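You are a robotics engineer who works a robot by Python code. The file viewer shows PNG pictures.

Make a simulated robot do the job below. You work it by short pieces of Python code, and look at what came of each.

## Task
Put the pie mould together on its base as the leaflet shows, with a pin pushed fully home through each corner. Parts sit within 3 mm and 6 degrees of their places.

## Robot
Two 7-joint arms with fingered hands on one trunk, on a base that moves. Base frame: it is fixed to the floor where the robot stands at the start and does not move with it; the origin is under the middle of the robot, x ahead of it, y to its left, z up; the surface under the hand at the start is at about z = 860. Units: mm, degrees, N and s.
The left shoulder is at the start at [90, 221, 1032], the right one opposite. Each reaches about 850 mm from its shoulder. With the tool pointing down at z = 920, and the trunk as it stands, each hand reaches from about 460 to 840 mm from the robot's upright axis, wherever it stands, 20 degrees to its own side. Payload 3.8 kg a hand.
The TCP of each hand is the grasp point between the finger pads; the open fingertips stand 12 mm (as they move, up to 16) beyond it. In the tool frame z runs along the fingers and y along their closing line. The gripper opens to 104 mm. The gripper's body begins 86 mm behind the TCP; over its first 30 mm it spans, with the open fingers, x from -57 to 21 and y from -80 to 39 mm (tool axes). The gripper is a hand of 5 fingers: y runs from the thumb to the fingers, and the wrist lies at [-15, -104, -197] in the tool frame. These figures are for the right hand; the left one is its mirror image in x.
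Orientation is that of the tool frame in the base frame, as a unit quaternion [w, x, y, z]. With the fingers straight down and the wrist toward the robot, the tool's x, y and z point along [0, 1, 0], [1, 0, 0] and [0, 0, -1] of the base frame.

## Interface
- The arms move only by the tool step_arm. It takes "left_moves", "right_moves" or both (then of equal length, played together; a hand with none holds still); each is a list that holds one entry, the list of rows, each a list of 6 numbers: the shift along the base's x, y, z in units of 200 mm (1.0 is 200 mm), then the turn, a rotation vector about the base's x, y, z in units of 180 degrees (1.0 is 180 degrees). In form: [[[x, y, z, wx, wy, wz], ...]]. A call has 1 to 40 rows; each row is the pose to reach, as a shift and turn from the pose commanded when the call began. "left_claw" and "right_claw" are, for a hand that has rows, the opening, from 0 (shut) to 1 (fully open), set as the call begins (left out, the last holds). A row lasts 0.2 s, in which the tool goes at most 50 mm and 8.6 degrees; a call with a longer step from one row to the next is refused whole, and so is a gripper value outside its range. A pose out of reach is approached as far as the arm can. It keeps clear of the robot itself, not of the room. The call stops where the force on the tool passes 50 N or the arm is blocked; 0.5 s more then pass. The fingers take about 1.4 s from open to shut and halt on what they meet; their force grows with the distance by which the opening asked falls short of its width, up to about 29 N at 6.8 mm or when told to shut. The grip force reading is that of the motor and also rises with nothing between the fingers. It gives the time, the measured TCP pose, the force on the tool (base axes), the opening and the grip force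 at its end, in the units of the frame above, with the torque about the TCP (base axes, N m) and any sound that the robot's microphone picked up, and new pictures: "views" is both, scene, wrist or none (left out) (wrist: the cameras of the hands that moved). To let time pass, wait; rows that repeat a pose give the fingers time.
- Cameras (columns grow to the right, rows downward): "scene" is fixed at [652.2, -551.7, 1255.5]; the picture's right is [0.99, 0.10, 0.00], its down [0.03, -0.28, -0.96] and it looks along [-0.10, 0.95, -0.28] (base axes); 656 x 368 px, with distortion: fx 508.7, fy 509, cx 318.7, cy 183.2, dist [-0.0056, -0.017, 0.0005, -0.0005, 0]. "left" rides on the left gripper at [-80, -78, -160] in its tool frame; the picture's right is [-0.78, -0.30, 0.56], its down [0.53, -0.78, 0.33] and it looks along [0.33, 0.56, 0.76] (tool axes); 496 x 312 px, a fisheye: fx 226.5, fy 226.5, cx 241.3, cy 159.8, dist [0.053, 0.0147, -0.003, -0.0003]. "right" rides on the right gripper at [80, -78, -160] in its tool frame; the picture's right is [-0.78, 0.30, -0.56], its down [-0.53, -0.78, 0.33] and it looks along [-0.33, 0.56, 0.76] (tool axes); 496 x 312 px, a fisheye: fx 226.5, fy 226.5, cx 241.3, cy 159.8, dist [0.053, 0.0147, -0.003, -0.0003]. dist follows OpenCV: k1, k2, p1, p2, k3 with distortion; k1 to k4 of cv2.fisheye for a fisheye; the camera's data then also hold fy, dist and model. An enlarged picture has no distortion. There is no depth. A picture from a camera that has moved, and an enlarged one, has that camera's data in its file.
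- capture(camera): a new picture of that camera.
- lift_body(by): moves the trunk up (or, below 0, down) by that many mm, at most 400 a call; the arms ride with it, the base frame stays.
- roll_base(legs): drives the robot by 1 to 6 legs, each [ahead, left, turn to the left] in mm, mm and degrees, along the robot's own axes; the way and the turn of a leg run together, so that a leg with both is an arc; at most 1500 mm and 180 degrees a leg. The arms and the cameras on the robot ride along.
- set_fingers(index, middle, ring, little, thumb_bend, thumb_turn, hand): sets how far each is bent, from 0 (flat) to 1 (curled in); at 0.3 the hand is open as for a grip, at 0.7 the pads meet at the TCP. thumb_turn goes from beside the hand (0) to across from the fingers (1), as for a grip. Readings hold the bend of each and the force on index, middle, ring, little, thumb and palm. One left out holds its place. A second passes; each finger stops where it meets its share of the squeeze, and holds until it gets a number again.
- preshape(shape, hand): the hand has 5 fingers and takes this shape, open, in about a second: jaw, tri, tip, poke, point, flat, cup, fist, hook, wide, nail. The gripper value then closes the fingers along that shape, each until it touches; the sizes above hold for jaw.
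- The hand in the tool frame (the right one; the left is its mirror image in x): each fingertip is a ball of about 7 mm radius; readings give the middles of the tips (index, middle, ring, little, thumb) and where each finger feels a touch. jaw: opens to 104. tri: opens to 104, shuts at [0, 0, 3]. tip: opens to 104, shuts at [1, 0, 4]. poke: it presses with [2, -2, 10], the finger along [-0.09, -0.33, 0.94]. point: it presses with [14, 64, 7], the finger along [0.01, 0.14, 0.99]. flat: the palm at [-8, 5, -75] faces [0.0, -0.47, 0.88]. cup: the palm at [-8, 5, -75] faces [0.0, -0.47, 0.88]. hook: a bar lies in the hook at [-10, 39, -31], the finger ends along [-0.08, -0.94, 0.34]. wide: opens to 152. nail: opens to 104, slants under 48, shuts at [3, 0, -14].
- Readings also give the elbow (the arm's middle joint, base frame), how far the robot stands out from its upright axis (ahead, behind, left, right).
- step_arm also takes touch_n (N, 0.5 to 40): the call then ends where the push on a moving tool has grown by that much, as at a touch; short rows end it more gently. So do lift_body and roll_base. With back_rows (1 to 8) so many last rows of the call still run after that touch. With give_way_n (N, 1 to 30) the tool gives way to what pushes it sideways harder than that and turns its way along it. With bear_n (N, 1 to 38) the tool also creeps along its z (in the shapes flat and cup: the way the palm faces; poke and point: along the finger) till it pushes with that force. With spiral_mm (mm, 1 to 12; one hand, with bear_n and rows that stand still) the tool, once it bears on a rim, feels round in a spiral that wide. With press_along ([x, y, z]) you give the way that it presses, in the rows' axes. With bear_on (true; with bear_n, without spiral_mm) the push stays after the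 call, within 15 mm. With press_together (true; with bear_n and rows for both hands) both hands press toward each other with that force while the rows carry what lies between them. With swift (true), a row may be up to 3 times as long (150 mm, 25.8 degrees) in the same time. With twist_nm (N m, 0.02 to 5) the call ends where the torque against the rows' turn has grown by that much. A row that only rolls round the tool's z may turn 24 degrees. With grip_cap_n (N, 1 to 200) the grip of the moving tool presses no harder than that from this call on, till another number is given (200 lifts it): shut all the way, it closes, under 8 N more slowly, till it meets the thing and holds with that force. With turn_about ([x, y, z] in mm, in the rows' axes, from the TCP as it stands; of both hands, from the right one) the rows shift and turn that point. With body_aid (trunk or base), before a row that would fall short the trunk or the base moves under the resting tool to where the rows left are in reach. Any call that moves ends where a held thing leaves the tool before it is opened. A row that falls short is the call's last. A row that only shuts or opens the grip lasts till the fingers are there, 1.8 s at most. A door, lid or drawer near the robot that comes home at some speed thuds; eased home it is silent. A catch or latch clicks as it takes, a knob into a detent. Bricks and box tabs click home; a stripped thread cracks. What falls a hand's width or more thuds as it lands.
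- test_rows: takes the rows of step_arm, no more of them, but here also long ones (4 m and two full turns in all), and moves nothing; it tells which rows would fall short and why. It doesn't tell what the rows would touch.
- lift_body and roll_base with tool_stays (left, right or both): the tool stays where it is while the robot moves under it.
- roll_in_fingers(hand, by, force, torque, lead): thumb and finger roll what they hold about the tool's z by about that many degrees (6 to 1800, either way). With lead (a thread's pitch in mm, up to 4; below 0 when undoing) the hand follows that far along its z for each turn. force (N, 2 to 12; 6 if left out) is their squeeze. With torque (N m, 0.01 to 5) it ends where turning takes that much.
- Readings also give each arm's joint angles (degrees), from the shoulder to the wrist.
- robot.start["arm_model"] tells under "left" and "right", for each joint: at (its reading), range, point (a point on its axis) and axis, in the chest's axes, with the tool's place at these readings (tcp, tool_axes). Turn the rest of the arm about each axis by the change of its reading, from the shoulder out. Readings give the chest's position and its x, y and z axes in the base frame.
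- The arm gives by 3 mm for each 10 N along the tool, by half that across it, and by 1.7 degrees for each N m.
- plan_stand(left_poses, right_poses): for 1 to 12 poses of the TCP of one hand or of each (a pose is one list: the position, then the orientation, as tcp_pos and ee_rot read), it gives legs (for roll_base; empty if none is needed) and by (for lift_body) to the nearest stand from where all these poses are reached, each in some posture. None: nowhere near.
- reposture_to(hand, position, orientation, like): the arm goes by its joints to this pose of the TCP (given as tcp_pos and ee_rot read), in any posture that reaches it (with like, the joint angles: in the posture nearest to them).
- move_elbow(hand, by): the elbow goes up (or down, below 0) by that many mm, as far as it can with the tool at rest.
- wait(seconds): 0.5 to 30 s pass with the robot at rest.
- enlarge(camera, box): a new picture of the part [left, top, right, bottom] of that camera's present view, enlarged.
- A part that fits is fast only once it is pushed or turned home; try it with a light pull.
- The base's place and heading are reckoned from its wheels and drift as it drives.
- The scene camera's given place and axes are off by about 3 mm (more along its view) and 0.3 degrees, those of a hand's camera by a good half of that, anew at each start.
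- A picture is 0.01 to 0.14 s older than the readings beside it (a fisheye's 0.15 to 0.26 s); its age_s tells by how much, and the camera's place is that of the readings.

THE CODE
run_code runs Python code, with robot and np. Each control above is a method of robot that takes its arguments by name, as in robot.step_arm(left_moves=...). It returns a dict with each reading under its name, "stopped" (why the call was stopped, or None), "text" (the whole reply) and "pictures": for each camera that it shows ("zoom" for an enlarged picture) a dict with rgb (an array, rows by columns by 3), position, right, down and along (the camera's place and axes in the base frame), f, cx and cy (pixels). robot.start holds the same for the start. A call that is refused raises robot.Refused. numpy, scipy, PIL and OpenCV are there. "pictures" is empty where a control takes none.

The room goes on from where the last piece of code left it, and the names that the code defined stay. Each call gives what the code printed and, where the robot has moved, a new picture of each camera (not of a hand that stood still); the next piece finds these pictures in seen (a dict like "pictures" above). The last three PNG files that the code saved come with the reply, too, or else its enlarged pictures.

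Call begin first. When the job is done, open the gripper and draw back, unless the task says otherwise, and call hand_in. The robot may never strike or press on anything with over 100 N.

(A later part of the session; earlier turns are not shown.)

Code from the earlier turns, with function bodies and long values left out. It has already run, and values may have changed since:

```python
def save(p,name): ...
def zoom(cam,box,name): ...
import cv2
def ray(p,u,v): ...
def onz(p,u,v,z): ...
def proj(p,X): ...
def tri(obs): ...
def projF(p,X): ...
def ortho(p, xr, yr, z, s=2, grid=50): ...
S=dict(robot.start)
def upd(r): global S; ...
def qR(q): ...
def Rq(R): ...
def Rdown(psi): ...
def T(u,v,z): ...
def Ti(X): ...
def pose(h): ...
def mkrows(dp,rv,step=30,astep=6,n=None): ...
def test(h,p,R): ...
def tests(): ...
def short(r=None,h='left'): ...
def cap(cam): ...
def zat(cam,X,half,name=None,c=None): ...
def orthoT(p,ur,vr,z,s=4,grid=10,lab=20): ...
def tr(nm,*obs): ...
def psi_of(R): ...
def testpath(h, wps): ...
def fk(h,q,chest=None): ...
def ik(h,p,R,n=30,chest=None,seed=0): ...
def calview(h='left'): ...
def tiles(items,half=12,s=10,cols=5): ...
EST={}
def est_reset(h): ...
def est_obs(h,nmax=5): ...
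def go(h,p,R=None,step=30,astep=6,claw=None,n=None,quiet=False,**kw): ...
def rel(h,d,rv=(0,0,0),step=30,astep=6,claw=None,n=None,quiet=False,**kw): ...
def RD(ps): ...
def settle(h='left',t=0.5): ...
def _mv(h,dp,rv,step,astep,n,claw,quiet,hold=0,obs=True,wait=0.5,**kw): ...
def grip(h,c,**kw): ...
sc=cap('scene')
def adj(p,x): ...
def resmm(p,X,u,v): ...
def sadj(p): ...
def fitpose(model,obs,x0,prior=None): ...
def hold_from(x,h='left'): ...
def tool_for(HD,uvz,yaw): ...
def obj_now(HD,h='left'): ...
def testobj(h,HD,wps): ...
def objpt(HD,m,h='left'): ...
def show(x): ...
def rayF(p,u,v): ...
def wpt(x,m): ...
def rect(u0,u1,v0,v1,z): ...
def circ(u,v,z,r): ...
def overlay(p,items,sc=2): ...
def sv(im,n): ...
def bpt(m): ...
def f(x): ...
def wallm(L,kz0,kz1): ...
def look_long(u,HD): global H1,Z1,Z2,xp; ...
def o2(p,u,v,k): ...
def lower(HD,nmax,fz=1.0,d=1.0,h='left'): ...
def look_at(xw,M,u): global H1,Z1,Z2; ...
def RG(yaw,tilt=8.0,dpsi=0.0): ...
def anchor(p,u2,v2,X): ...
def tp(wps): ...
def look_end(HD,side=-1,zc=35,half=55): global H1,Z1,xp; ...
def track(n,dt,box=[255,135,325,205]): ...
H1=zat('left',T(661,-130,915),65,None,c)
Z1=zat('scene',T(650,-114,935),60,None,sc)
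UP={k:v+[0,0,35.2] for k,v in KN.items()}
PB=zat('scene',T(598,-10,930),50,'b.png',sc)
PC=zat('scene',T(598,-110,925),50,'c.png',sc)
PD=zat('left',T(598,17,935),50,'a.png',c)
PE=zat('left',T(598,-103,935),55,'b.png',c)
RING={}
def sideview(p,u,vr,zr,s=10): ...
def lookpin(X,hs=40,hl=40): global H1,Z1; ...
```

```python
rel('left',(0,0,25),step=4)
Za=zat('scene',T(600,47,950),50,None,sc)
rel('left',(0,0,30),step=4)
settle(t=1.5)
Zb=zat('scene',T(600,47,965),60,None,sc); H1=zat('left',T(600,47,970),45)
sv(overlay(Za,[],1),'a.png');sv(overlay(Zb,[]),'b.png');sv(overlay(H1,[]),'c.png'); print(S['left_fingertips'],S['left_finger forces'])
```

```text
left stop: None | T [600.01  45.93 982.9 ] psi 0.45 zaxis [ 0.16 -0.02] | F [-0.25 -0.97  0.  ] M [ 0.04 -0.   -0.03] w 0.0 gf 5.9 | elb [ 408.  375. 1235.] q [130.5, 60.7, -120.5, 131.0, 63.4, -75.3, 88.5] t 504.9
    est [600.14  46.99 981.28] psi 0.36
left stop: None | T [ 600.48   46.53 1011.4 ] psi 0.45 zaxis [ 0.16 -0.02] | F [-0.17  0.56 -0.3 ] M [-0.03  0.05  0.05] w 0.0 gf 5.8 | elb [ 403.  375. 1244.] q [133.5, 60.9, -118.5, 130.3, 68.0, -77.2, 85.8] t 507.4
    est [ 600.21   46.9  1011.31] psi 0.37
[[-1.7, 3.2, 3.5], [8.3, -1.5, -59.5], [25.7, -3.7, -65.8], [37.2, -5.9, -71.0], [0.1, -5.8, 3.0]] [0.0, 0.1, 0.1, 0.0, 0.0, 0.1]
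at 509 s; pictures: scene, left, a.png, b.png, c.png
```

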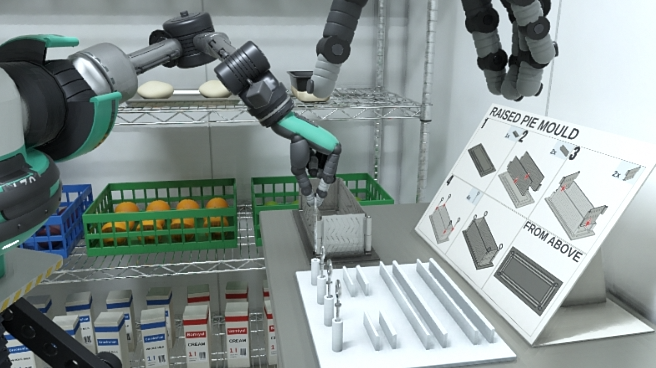

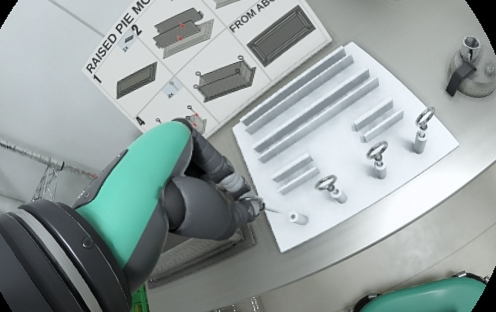

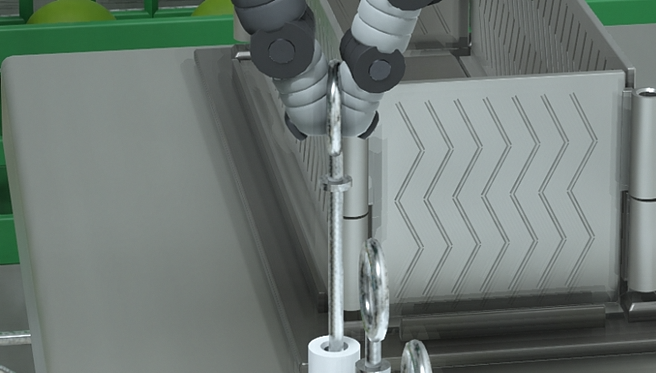

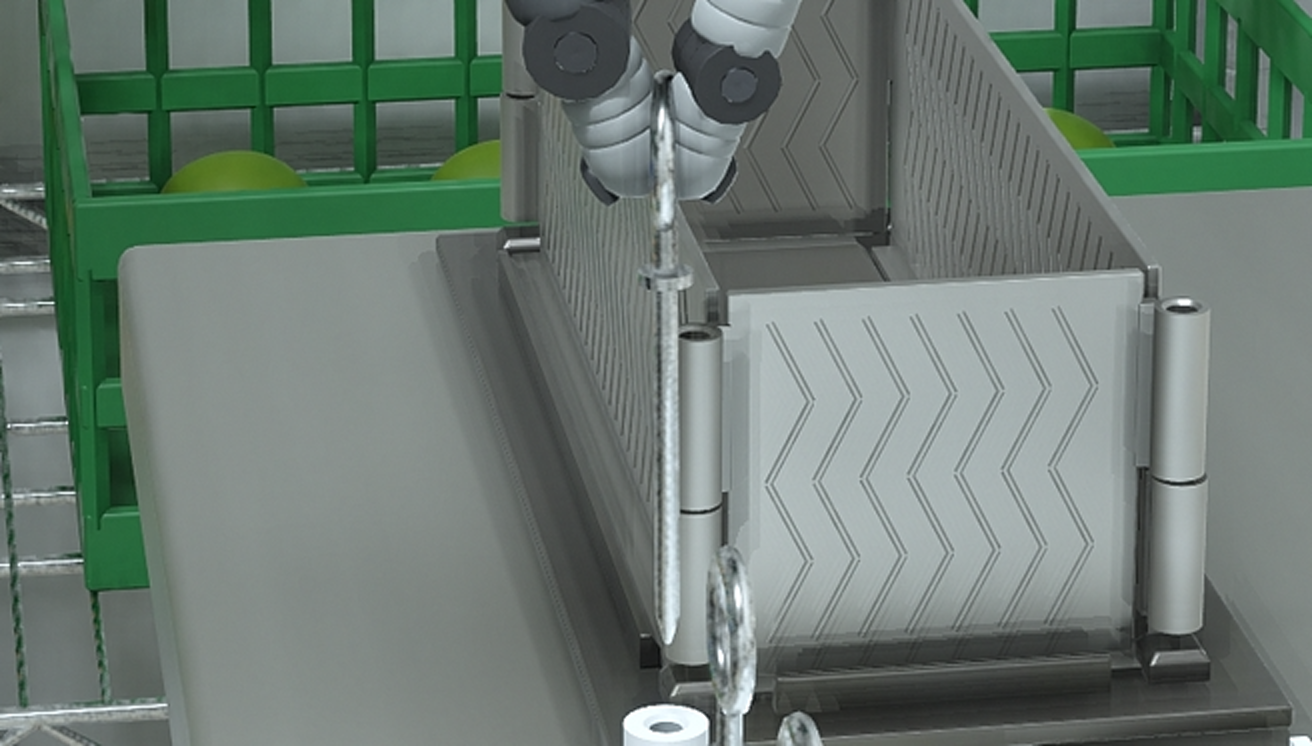

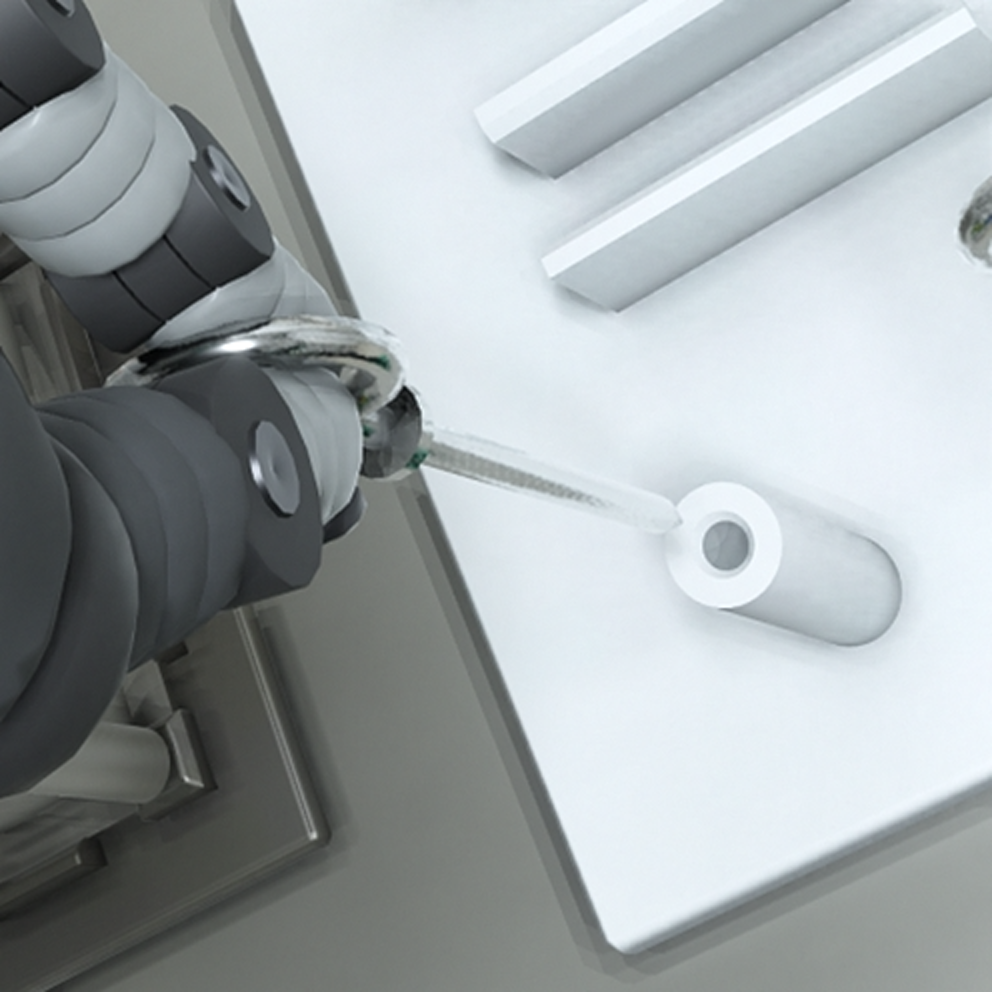

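```python
tip=tr('tip',(H1,682/2,521/2),(sadj(Zb),668/2,644/2)); print(tip-Ti(EST['left'][0]))
TIPD=np.array([0,0,tip[2]-EST['left'][0][2]])
go('left',T(600,47,1060),RD(9),step=8,astep=2)
go('left',T(690,220,1060),RD(9),step=10)
go('left',T(710,404,1060),RD(9),step=10)
go('left',T(710,404,1036),RD(9),step=4)
settle(t=2)
def lookhole(k,hs=30,hl=25,dz=8):
    global H1,Z1
    X=UP[k]+[0,0,dz]
    Z1=zat('scene',T(*X),hs,None,sc); H1=zat('left',T(*X),hl)
    M=circ(0,0,0,5.3)+[[(0,0,0),(0,0,100)]]; it=[(np.r_[UP[k],0,0,0],M,(255,255,0))]
    sv(overlay(sadj(Z1),it),'a.png'); sv(overlay(H1,it),'b.png')
lookhole('FL')
```

```text
tip [599.68  44.98 924.09] [0.65, 0.65]
[ -0.53  -1.91 -87.21]
left stop: None | T [ 599.1    46.79 1059.7 ] psi 8.76 zaxis [-0.32  0.18] | F [-0.75  0.3   0.2 ] M [-0.01 -0.05  0.04] w 0.0 gf 6.2 | elb [ 403.  360. 1264.] q [136.7, 57.0, -113.3, 126.6, 75.9, -86.1, 90.1] t 511.3
    est [ 599.82   46.96 1059.94] psi 8.95
left stop: None | T [ 690.61  220.92 1060.1 ] psi 8.76 zaxis [-0.32  0.18] | F [-0.78 -0.21 -0.4 ] M [-0.01 -0.02  0.02] w 0.0 gf 6.1 | elb [ 340.  432. 1203.] q [143.0, 79.3, -121.6, 112.5, 71.9, -78.0, 55.8] t 516.4
    est [ 690.12  220.18 1060.02] psi 8.95
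left stop: None | T [ 709.73  404.28 1059.7 ] psi 8.76 zaxis [-0.32  0.18] | F [-0.05  0.22  0.  ] M [ 0.02 -0.03 -0.01] w 0.0 gf 6.0 | elb [ 297.  455. 1155.] q [139.9, 92.7, -114.0, 93.2, 74.3, -74.6, 23.4] t 521.1
    est [ 709.95  404.06 1059.94] psi 8.95
left stop: None | T [ 709.18  404.93 1035.5 ] psi 8.76 zaxis [0.17 0.15] | F [ 0.23  0.87 -0.8 ] M [ 0.    0.01 -0.01] w 0.0 gf 6.0 | elb [ 289.  458. 1148.] q [137.7, 94.4, -114.9, 94.7, 73.3, -71.3, 24.3] t 523.1
    est [ 709.84  404.19 1035.9 ] psi 8.95
at 525 s; pictures: scene, left, a.png, b.png
```

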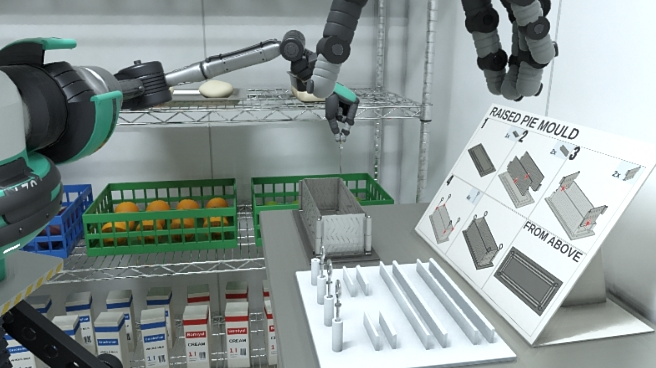

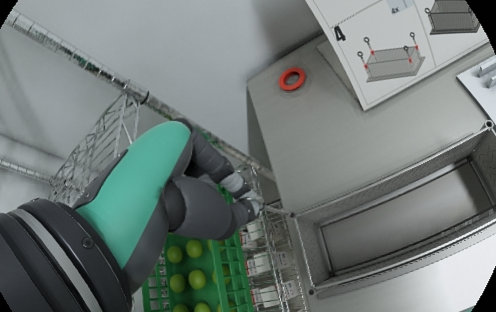

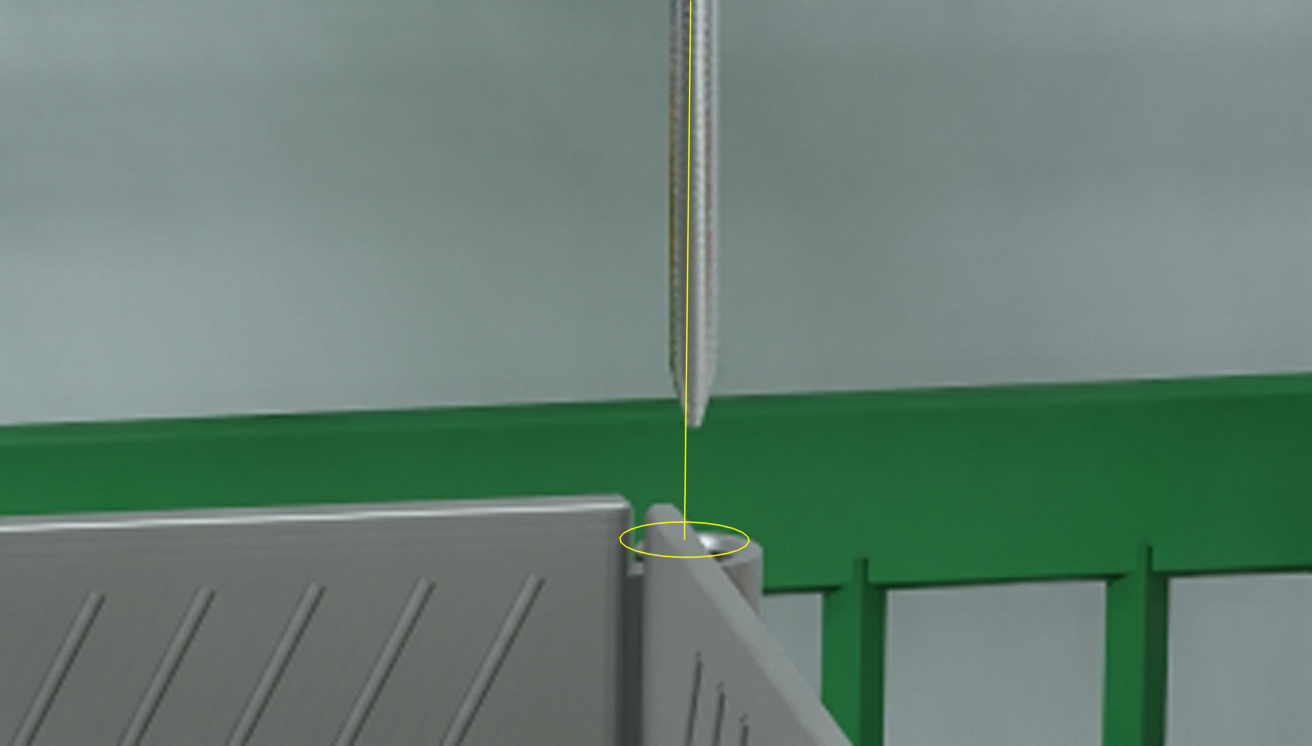

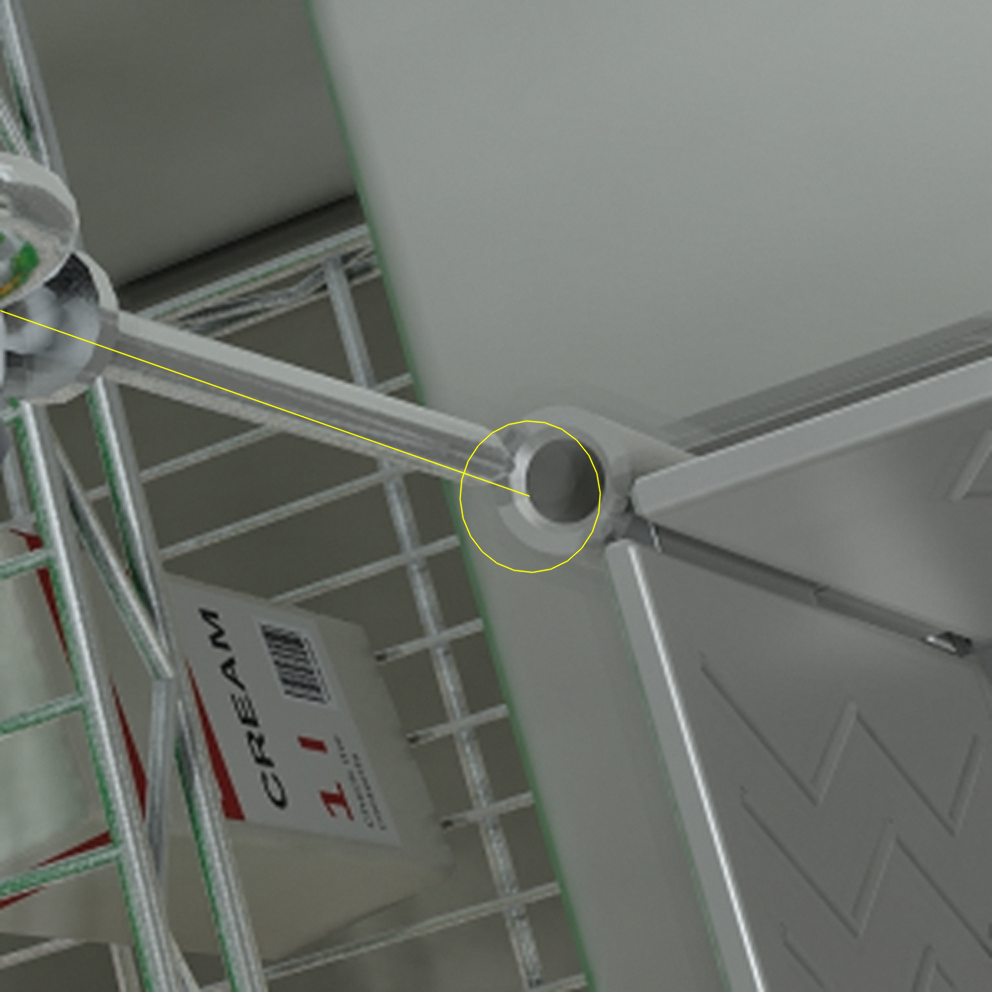

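```python
def t2(nm,z,h): return tr(nm,(sadj(Z1),z[0]/2-.25,z[1]/2-.25),(H1,h[0]/2-.25,h[1]/2-.25))
tp_=t2('tip',(695,428),(516,468)); ho=t2('hole',(699,551),(561,480)); d=ho-tp_; print(d)
rel('left',(d[0],d[1],d[2]+3),step=2)
settle(t=1); lookhole('FL')
```

```text
tip [709.55 401.   949.26] [0.31, 0.31]
hole [710.32 401.8  938.6 ] [0.16, 0.16]
[  0.77   0.8  -10.66]
left stop: None | T [ 710.61  405.7  1027.  ] psi 8.76 zaxis [0.17 0.15] | F [ 0.38 -0.51 -0.4 ] M [-0.01  0.02  0.01] w 0.0 gf 5.8 | elb [ 289.  458. 1145.] q [136.8, 94.6, -115.3, 94.6, 73.1, -69.9, 24.4] t 526.8
    est [ 710.61  405.13 1028.  ] psi 8.91
at 528 s; pictures: scene, left, a.png, b.png
```

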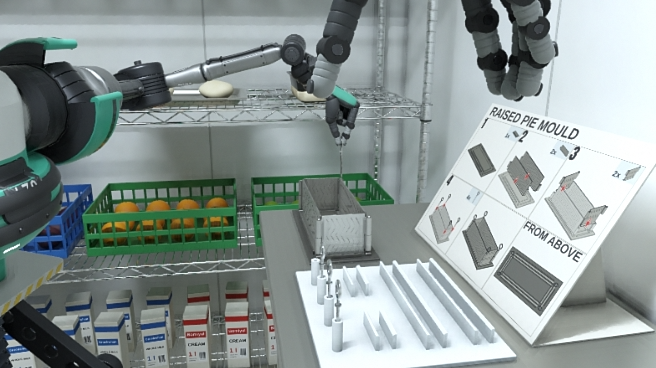

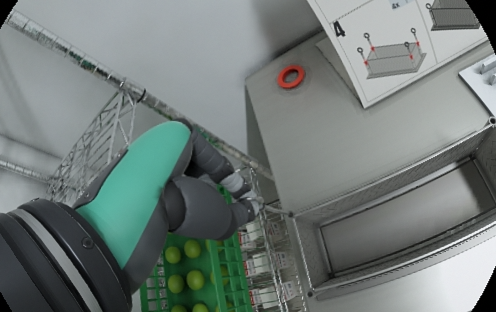

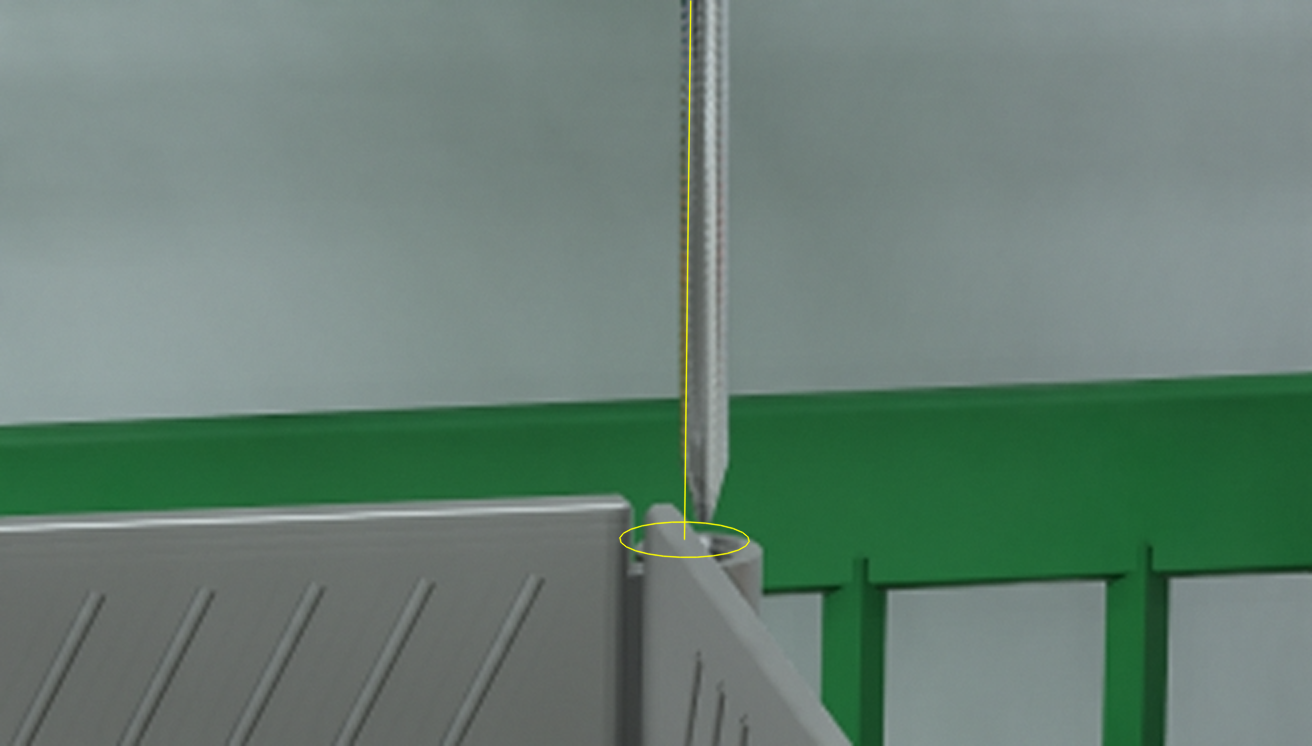

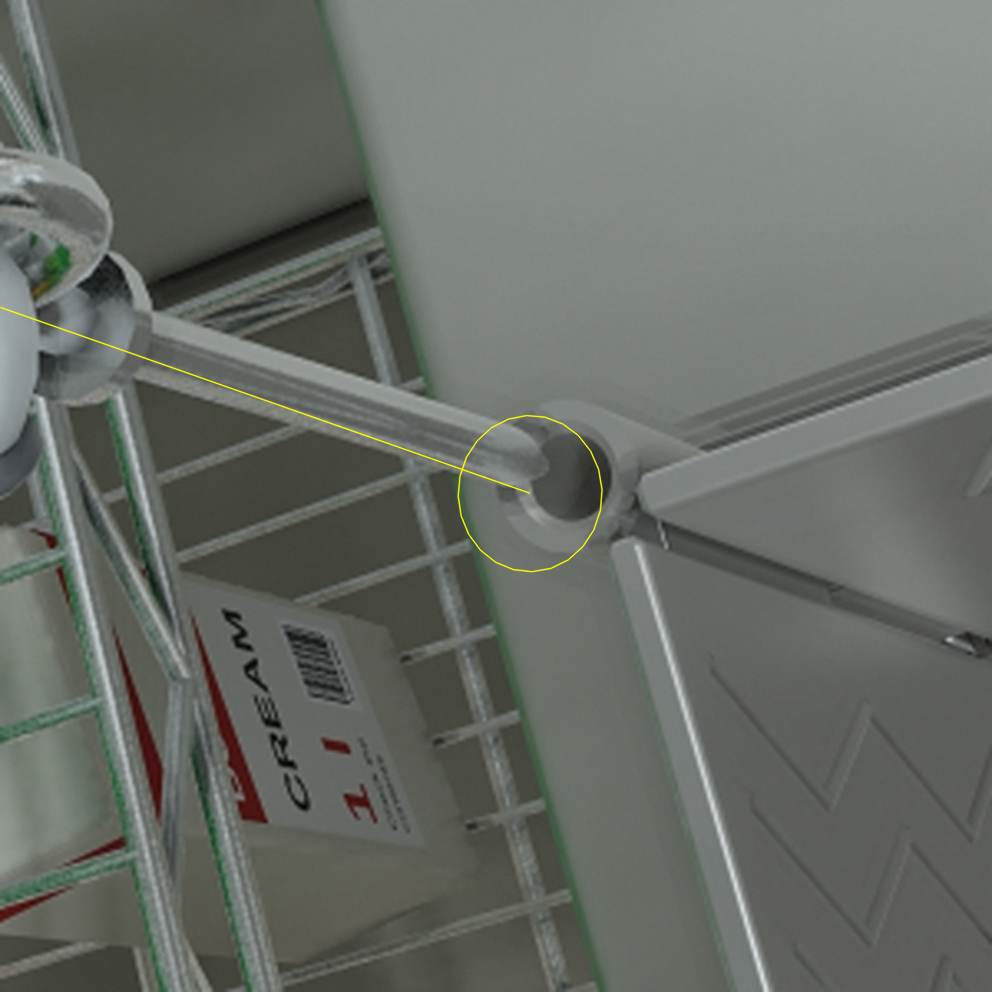

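```python
rel('left',(-0.3,0,-25),step=2.5,touch_n=2)
Za=zat('scene',T(710,404,975),45,None,sc)
ok=not S['stopped']
if ok: rel('left',(0,0,-25),step=2.5,touch_n=2)
Zb=zat('scene',T(710,404,955),45,None,sc); H1=zat('left',T(710,404,945),35)
sv(overlay(Za,[],1),'a.png');sv(overlay(Zb,[]),'b.png');sv(overlay(H1,[],1),'c.png'); print(S['left_fingertips'],S['left_finger forces'])
```

```text
left stop: None | T [ 710.58  404.78 1002.7 ] psi 8.76 zaxis [0.17 0.15] | F [-0.53 -0.07  0.3 ] M [-0.01  0.   -0.01] w 0.0 gf 5.8 | elb [ 284.  459. 1144.] q [134.4, 95.5, -116.5, 95.5, 72.1, -66.4, 25.6] t 531.0
    est [ 710.36  405.06 1002.94] psi 8.88
left stop: None | T [710.47 405.53 977.6 ] psi 8.76 zaxis [0.17 0.15] | F [-0.7   0.08 -0.1 ] M [ 0.   -0.02  0.01] w 0.0 gf 6.2 | elb [ 281.  459. 1143.] q [131.9, 96.3, -117.9, 96.1, 71.1, -62.7, 26.7] t 534.1
    est [710.38 405.15 977.87] psi 8.86
[[-1.7, 3.2, 3.5], [8.3, -1.5, -59.5], [25.7, -3.7, -65.8], [37.2, -5.9, -71.0], [0.1, -5.8, 3.0]] [0.0, 0.1, 0.1, 0.1, 0.0, 0.0]
at 534 s; pictures: scene, left, a.png, b.png, c.png
```

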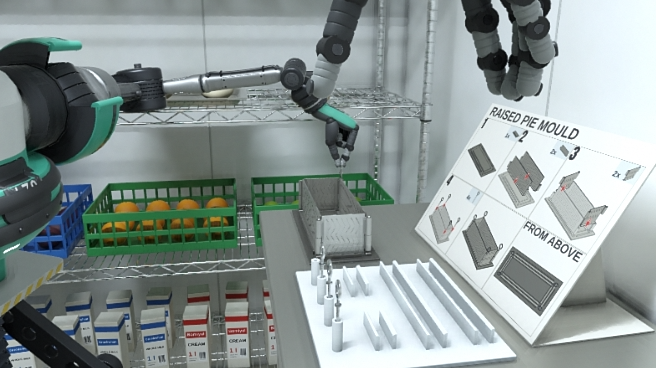

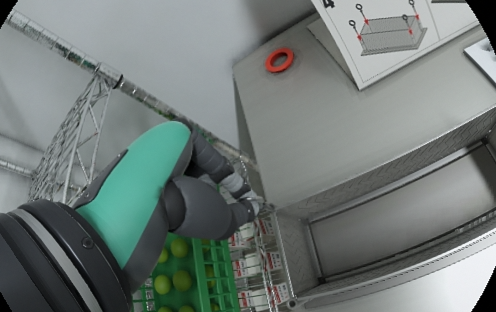

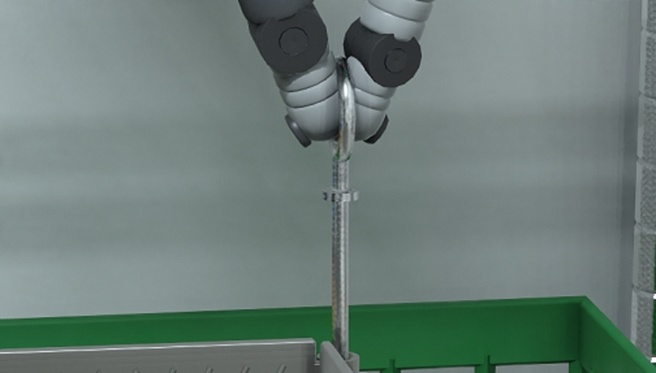

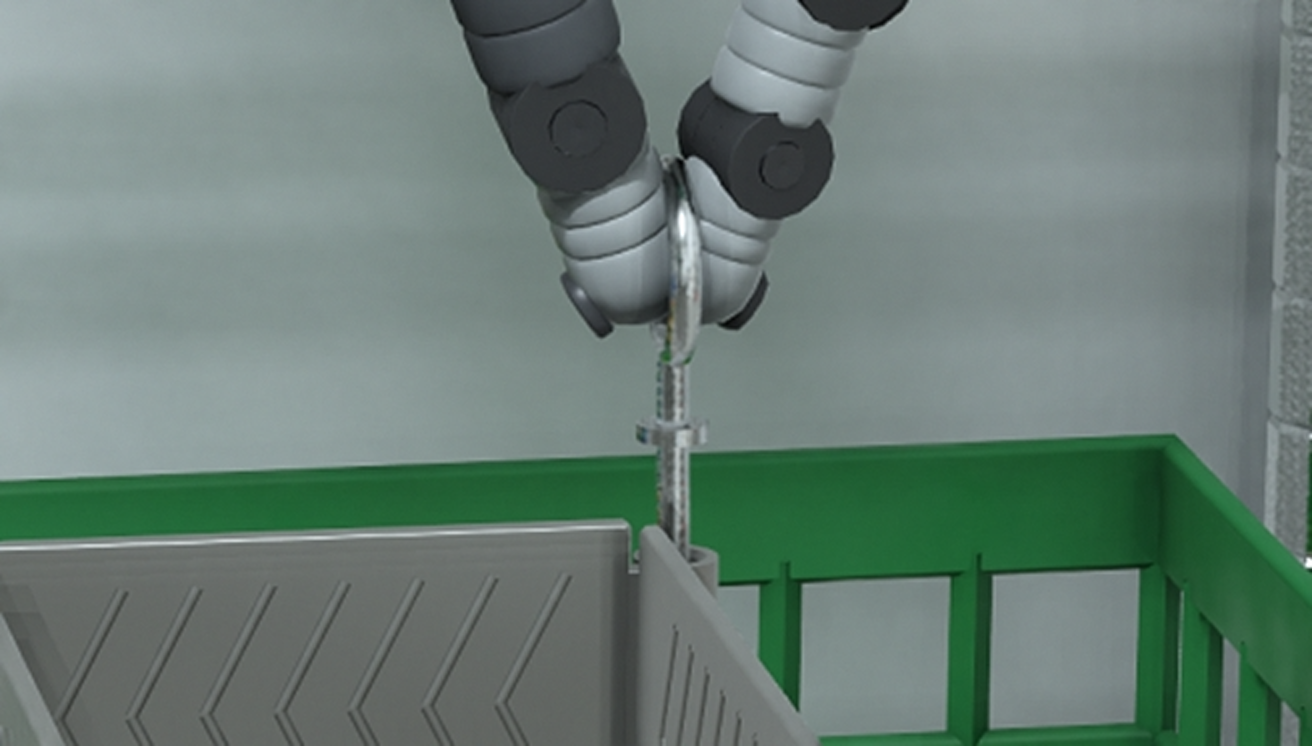

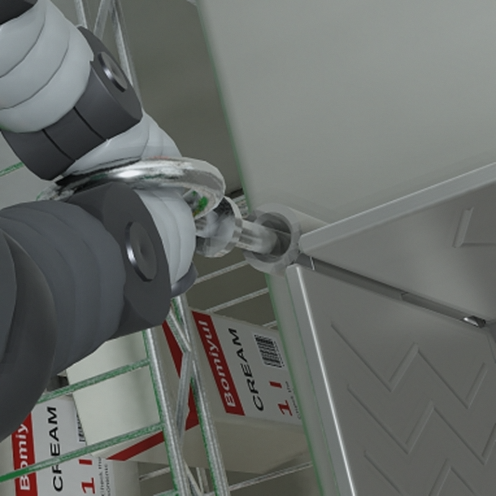

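```python
def pushhome(nmax=12,fz=3.5):
    for i in range(nmax):
        rel('left',(0,0,-1),n=1,quiet=True,obs=False)
        F=Ti(S['left_force']); print(i,Ti(EST['left'][0]),F,S['left_finger forces'],S['stopped'])
        if F[2]>fz or S['stopped'] or np.hypot(F[0],F[1])>3.5: break
rel('left',(0,0,-12),step=2,touch_n=2)
pushhome(9)
Zb=zat('scene',T(710,404,950),35,None,sc); H1=zat('left',T(710,404,945),35)
sv(overlay(Zb,[]),'b.png');sv(overlay(H1,[],1),'c.png'); print(S['left_fingertips'],S['left_finger forces'])
```

```text
left stop: None | T [710.05 404.71 966.2 ] psi 8.76 zaxis [0.17 0.15] | F [-0.36  0.2  -0.7 ] M [-0.02  0.01  0.01] w 0.0 gf 6.5 | elb [ 286.  459. 1140.] q [130.6, 96.3, -118.6, 95.9, 70.8, -60.8, 27.2] t 536.2
    est [710.32 405.06 965.94] psi 8.84
0 [710.32 405.06 964.94] [ 0.7  -0.49 -1.1 ] [0.0, 0.0, 0.0, 0.1, 0.0, 0.0] None
1 [710.32 405.06 963.94] [-0.63 -0.04  0.3 ] [0.0, 0.0, 0.1, 0.0, 0.0, 0.0] None
2 [710.32 405.06 962.94] [-0.17  0.15 -0.4 ] [0.1, 0.0, 0.0, 0.1, 0.0, 0.0] None
3 [710.32 405.06 961.94] [-0.48  0.95  0.1 ] [0.0, 0.1, 0.1, 0.0, 0.0, 0.0] None
4 [710.32 405.06 960.94] [ 0.43 -0.32  1.7 ] [0.0, 0.0, 0.1, 0.0, 0.1, 0.1] None
5 [710.32 405.06 959.94] [ 0.46 -0.63  2.  ] [0.0, 0.1, 0.1, 0.0, 0.0, 0.0] None
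6 [710.32 405.06 958.94] [1.17 0.52 3.2 ] [1.0, 0.1, 0.1, 0.1, 0.0, 0.0] None
7 [710.32 405.06 957.94] [ 0.96 -0.66  4.1 ] [1.1, 0.1, 0.0, 0.0, 0.0, 0.0] None
[[-1.1, 1.6, 3.0], [7.9, -3.6, -57.8], [25.2, -3.9, -65.4], [37.4, -6.5, -69.3], [1.1, -5.6, 3.3]] [1.1, 0.1, 0.0, 0.0, 0.0, 0.0]
at 545 s; pictures: scene, left, b.png, c.png
```

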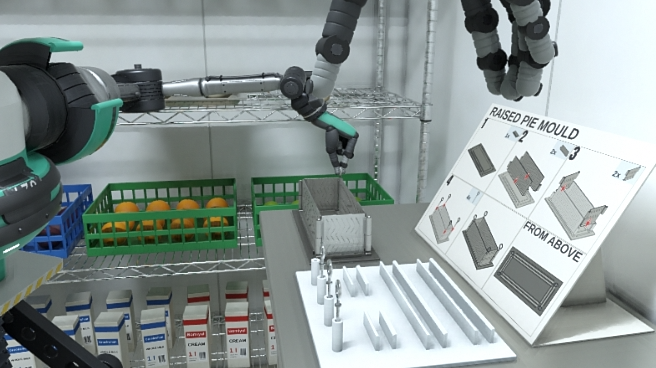

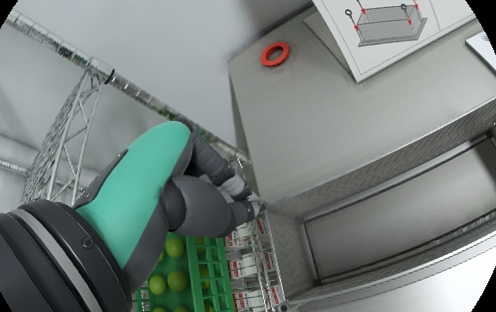

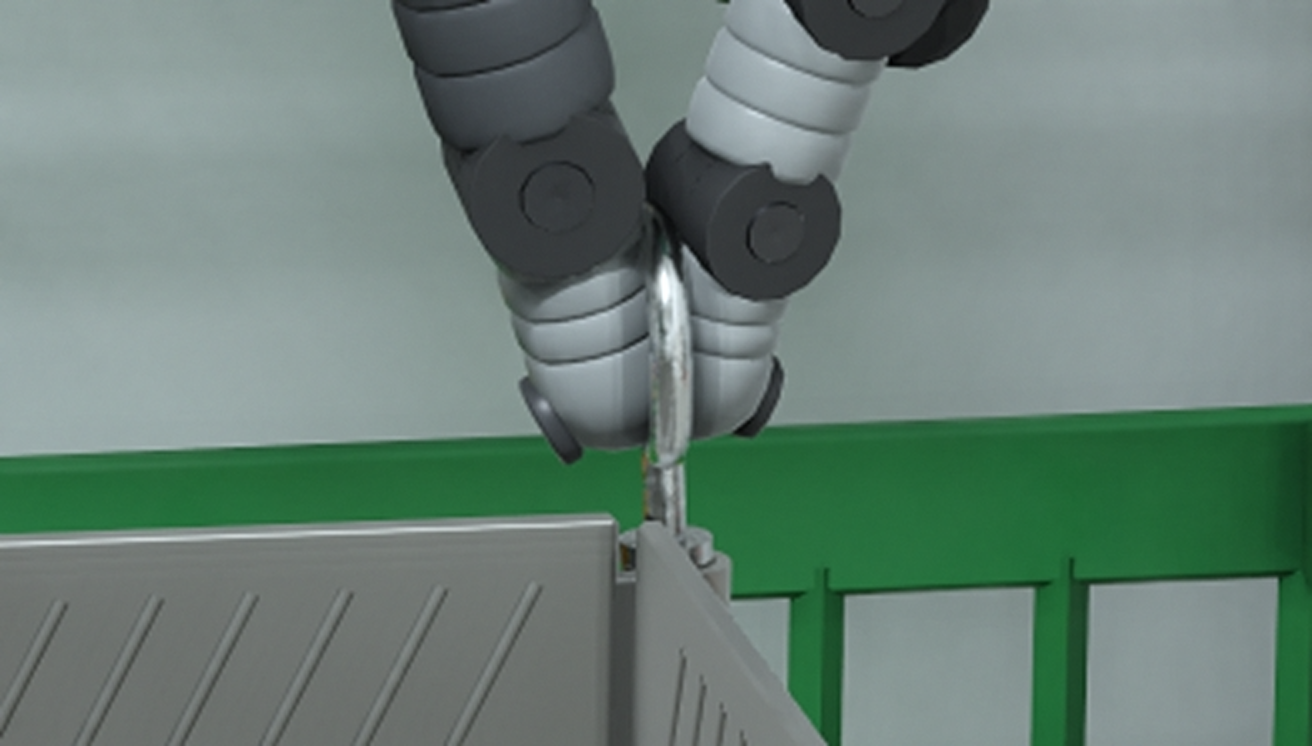

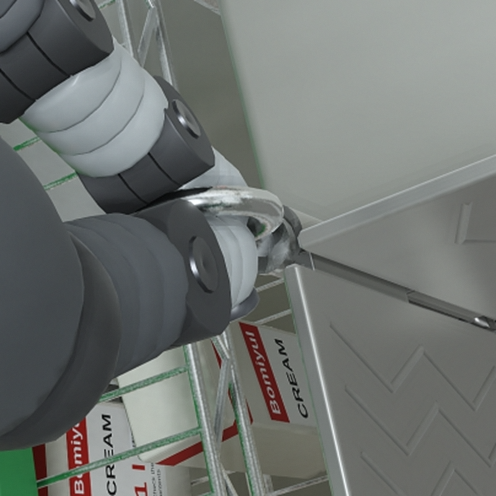

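```python
rel('left',(0,0,5),step=2,quiet=True)
rel('left',(0,0,0),rv=(0,0,6),astep=1.5,quiet=True)
grip('left',0.08)
grip('left',0.25)
rel('left',(0,0,40),step=6)
Zb=zat('scene',T(710,404,950),35,None,sc); sv(overlay(Zb,[],1),'a.png')
go('left',T(745,440,1040),RD(0),step=15)
H1=zat('left',T(710,404,955),30)
sv(orthoT(H1,(690,730),(384,424),962,s=12,grid=5,lab=10),'b.png')
```

```text
left stop: None | T [710.75 405.04 963.6 ] psi 14.99 zaxis [ 0.08 -0.08] | F [0.28 1.06 1.  ] M [-0.01 -0.02  0.02] w 7.9 gf 0.1 | elb [ 282.  461. 1139.] q [129.2, 95.9, -118.1, 97.5, 66.4, -62.6, 36.3] t 549.5
    est [710.54 405.06 963.15] psi 14.88
    tips [[-0.5, 11.7, 3.5], [8.2, -4.1, -48.3], [24.9, -7.5, -56.4], [36.4, -7.6, -61.7], [0.3, -11.9, 3.1]] ff [0.1, 0.0, 0.0, 0.1, 0.0, 0.0]
left stop: None | T [710.75 405.04 963.6 ] psi 14.99 zaxis [ 0.08 -0.08] | F [0.34 0.12 0.4 ] M [-0.02  0.01 -0.02] w 23.1 gf 0.0 | elb [ 282.  461. 1139.] q [129.2, 95.9, -118.1, 97.5, 66.4, -62.6, 36.3] t 551.0
    est [710.54 405.06 963.15] psi 14.88
    tips [[0.4, 19.4, 3.5], [8.0, -4.8, -47.1], [24.9, -7.5, -56.4], [36.4, -7.6, -61.7], [-0.8, -20.9, 2.8]] ff [0.0, 0.0, 0.0, 0.2, 0.0, 0.0]
left stop: None | T [ 710.44  405.43 1003.5 ] psi 14.99 zaxis [ 0.08 -0.08] | F [ 0.38 -0.92 -0.3 ] M [ 0.01 -0.05 -0.02] w 23.1 gf 0.1 | elb [ 285.  459. 1146.] q [130.6, 94.9, -113.4, 96.8, 68.4, -68.3, 34.0] t 553.4
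    est [ 710.52  405.13 1003.22] psi 14.90
left stop: None | T [ 745.65  439.71 1040.7 ] psi 0.29 zaxis [-0.41 -0.03] | F [ 0.09 -0.44  0.1 ] M [ 0.01 -0.03 -0.01] w 23.1 gf 0.1 | elb [ 320.  445. 1175.] q [130.2, 86.6, -111.4, 76.3, 86.4, -64.8, 4.3] t 555.6
    est [ 745.13  439.94 1040.14] psi 0.06
at 556 s; pictures: scene, left, a.png, b.png
```

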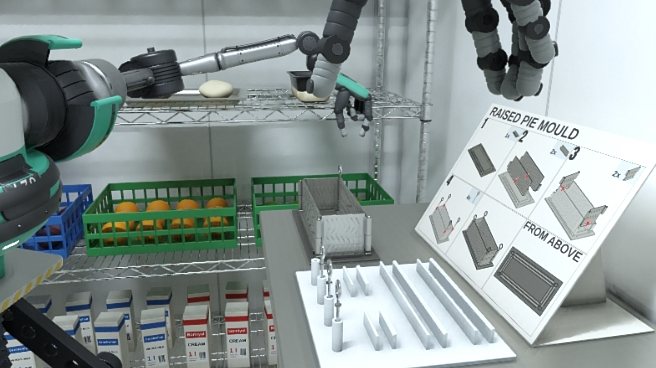

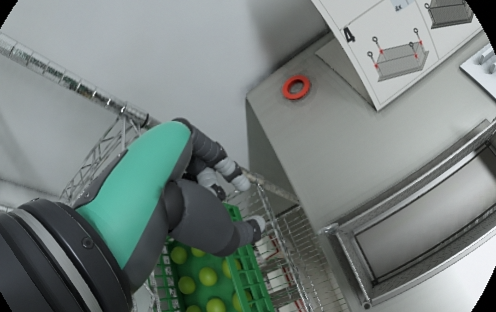

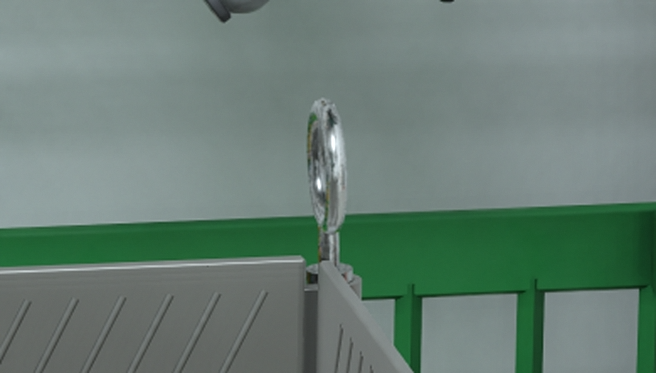

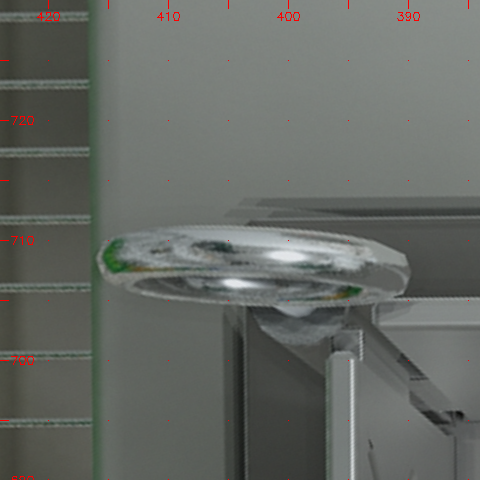

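```python
def fetch(i):
    u,v,z=RING[i]; u+=0.8; v+=0.5
    go('left',T(u+20,v+40,1050),RD(3),step=20,claw=0.25,quiet=True)
    go('left',T(u,v,1000),RD(3),step=12,quiet=True)
    go('left',T(u,v,975),RD(3),step=8,touch_n=2,quiet=True)
    if S['stopped']: short(); return False
    go('left',T(u,v,956),RD(3),step=6,touch_n=2)
    if S['stopped']: return False
    grip('left',0.1,grip_cap_n=6)
    Za=zat('scene',T(u,v,948),35,None,sc); Ha=zat('left',T(u,v,948),35)
    sv(np.hstack([Za['rgb'],cv2.resize(Ha['rgb'],(373,373))]).astype('uint8'),'a.png')
    grip('left',0.0,grip_cap_n=6)
    rel('left',(0,0,22),step=4)
    Zb=zat('scene',T(u,v,955),50,None,sc); Hb=zat('left',T(u,v,965),35)
    sv(np.hstack([Zb['rgb'],cv2.resize(Hb['rgb'],(373,373))]).astype('uint8'),'b.png')
    return True
go('left',T(720,300,1050),RD(0),step=20)
fetch(2)
```

```text
left stop: None | T [ 721.01  299.72 1049.  ] psi 0.29 zaxis [-0.41 -0.03] | F [-0.96  0.66 -0.6 ] M [-0.01  0.01  0.03] w 23.1 gf 0.1 | elb [ 323.  445. 1174.] q [127.0, 85.8, -106.7, 100.4, 76.2, -70.3, 30.7] t 558.2
    est [ 720.2   299.94 1049.8 ] psi 0.06
left stop: None | T [601.96 -12.83 955.9 ] psi 3.07 zaxis [0.02 0.16] | F [-0.17  0.15  0.8 ] M [ 0.02 -0.01 -0.01] w 23.1 gf 0.1 | elb [ 457.  315. 1222.] q [118.5, 47.7, -111.6, 124.7, 60.8, -80.7, 98.3] t 568.2
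    est [601.2  -12.6  955.98] psi 3.01
left stop: None | T [601.96 -12.83 956.  ] psi 3.07 zaxis [0.02 0.16] | F [ 0.67 -1.    0.5 ] M [-0.    0.02 -0.01] w 9.3 gf 0.0 | elb [ 457.  315. 1222.] q [118.5, 47.7, -111.6, 124.7, 60.8, -80.7, 98.3] t 569.8
    est [601.2  -12.6  955.98] psi 3.01
    tips [[-0.3, 11.4, 4.1], [9.7, -3.8, -47.4], [24.9, -7.5, -54.6], [36.3, -7.9, -60.5], [-0.1, -13.0, 3.4]] ff [0.1, 0.1, 0.0, 0.0, 0.0, 0.0]
left stop: None | T [601.96 -12.83 956.  ] psi 3.07 zaxis [0.02 0.16] | F [0.59 0.67 0.9 ] M [-0.    0.03  0.  ] w 0.0 gf 6.0 | elb [ 457.  315. 1222.] q [118.5, 47.7, -111.6, 124.7, 60.7, -80.7, 98.4] t 571.3
    est [601.2  -12.6  955.98] psi 3.01
    tips [[-3.5, 1.5, 4.1], [8.6, -2.9, -54.5], [24.3, -7.0, -62.0], [36.7, -8.9, -67.4], [-0.4, -6.3, 3.0]] ff [0.0, 0.0, 0.0, 0.0, 0.0, 0.0]
left stop: None | T [601.07 -12.29 978.  ] psi 3.07 zaxis [0.02 0.16] | F [-0.78 -0.21 -0.1 ] M [-0.   -0.01 -0.04] w 0.0 gf 5.4 | elb [ 452.  320. 1229.] q [120.2, 48.3, -109.4, 124.6, 63.7, -82.3, 96.3] t 573.4
    est [601.17 -12.54 977.98] psi 3.02
at 573 s; pictures: scene, left, a.png, b.png
```

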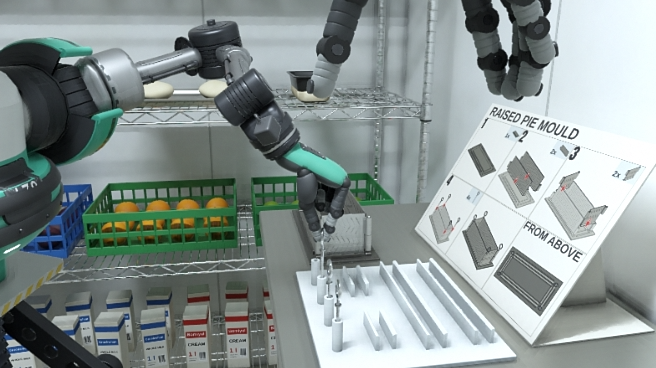

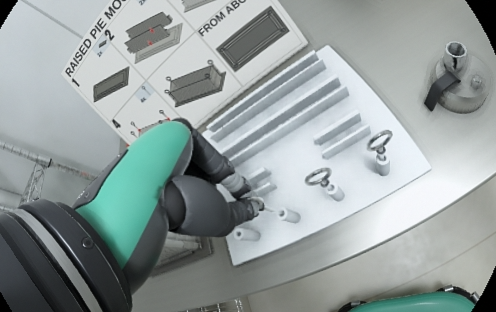

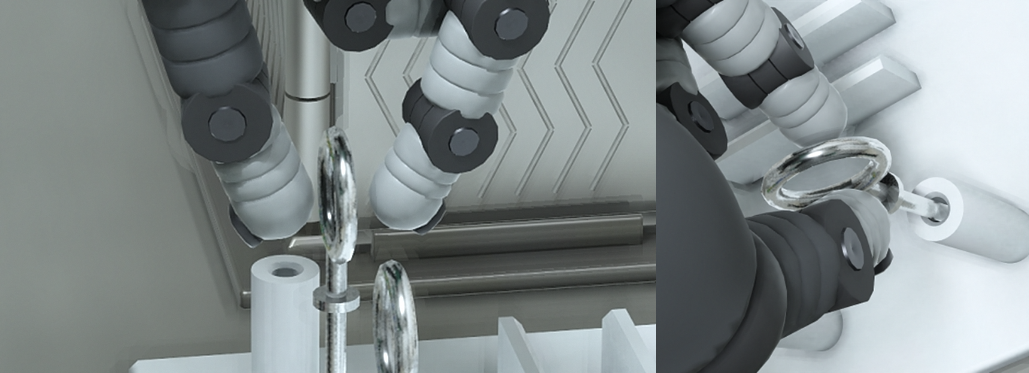

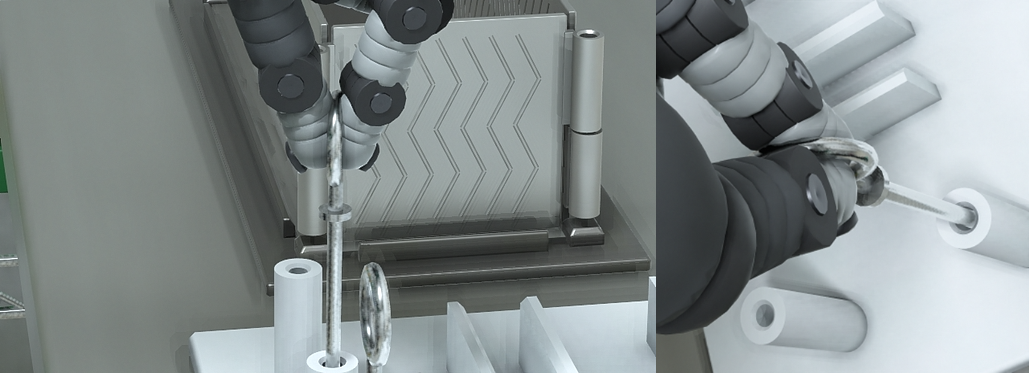

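```python
def carry(k,ps=15):
    p=Ti(EST['left'][0])
    go('left',T(p[0],p[1],1015),step=5,quiet=True)
    go('left',T(p[0],p[1],1070),RD(ps),step=8,astep=2,quiet=True)
    go('left',T(UP[k][0]+0.5,UP[k][1]+1,1070),RD(ps),step=10)
    go('left',T(UP[k][0]+0.5,UP[k][1]+1,1036),RD(ps),step=4)
    settle(t=2); lookhole(k)
carry('FR')
```

```text
left stop: None | T [ 712.38  150.53 1069.8 ] psi 14.67 zaxis [-0.08 -0.41] | F [ 0.24 -0.27 -0.3 ] M [-0.04  0.03  0.  ] w 0.0 gf 5.5 | elb [ 398.  389. 1216.] q [126.8, 65.6, -105.4, 106.6, 70.1, -83.8, 69.3] t 582.8
    est [ 712.78  151.14 1069.96] psi 14.93
left stop: None | T [ 713.85  151.8  1036.3 ] psi 15.34 zaxis [0.08 0.41] | F [-0.35 -0.94  0.1 ] M [0. 0. 0.] w 0.0 gf 5.7 | elb [ 398.  391. 1209.] q [123.4, 66.4, -106.6, 108.4, 66.6, -81.5, 72.1] t 585.5
    est [ 713.07  151.39 1036.06] psi 15.07
at 588 s; pictures: scene, left, a.png, b.png
```

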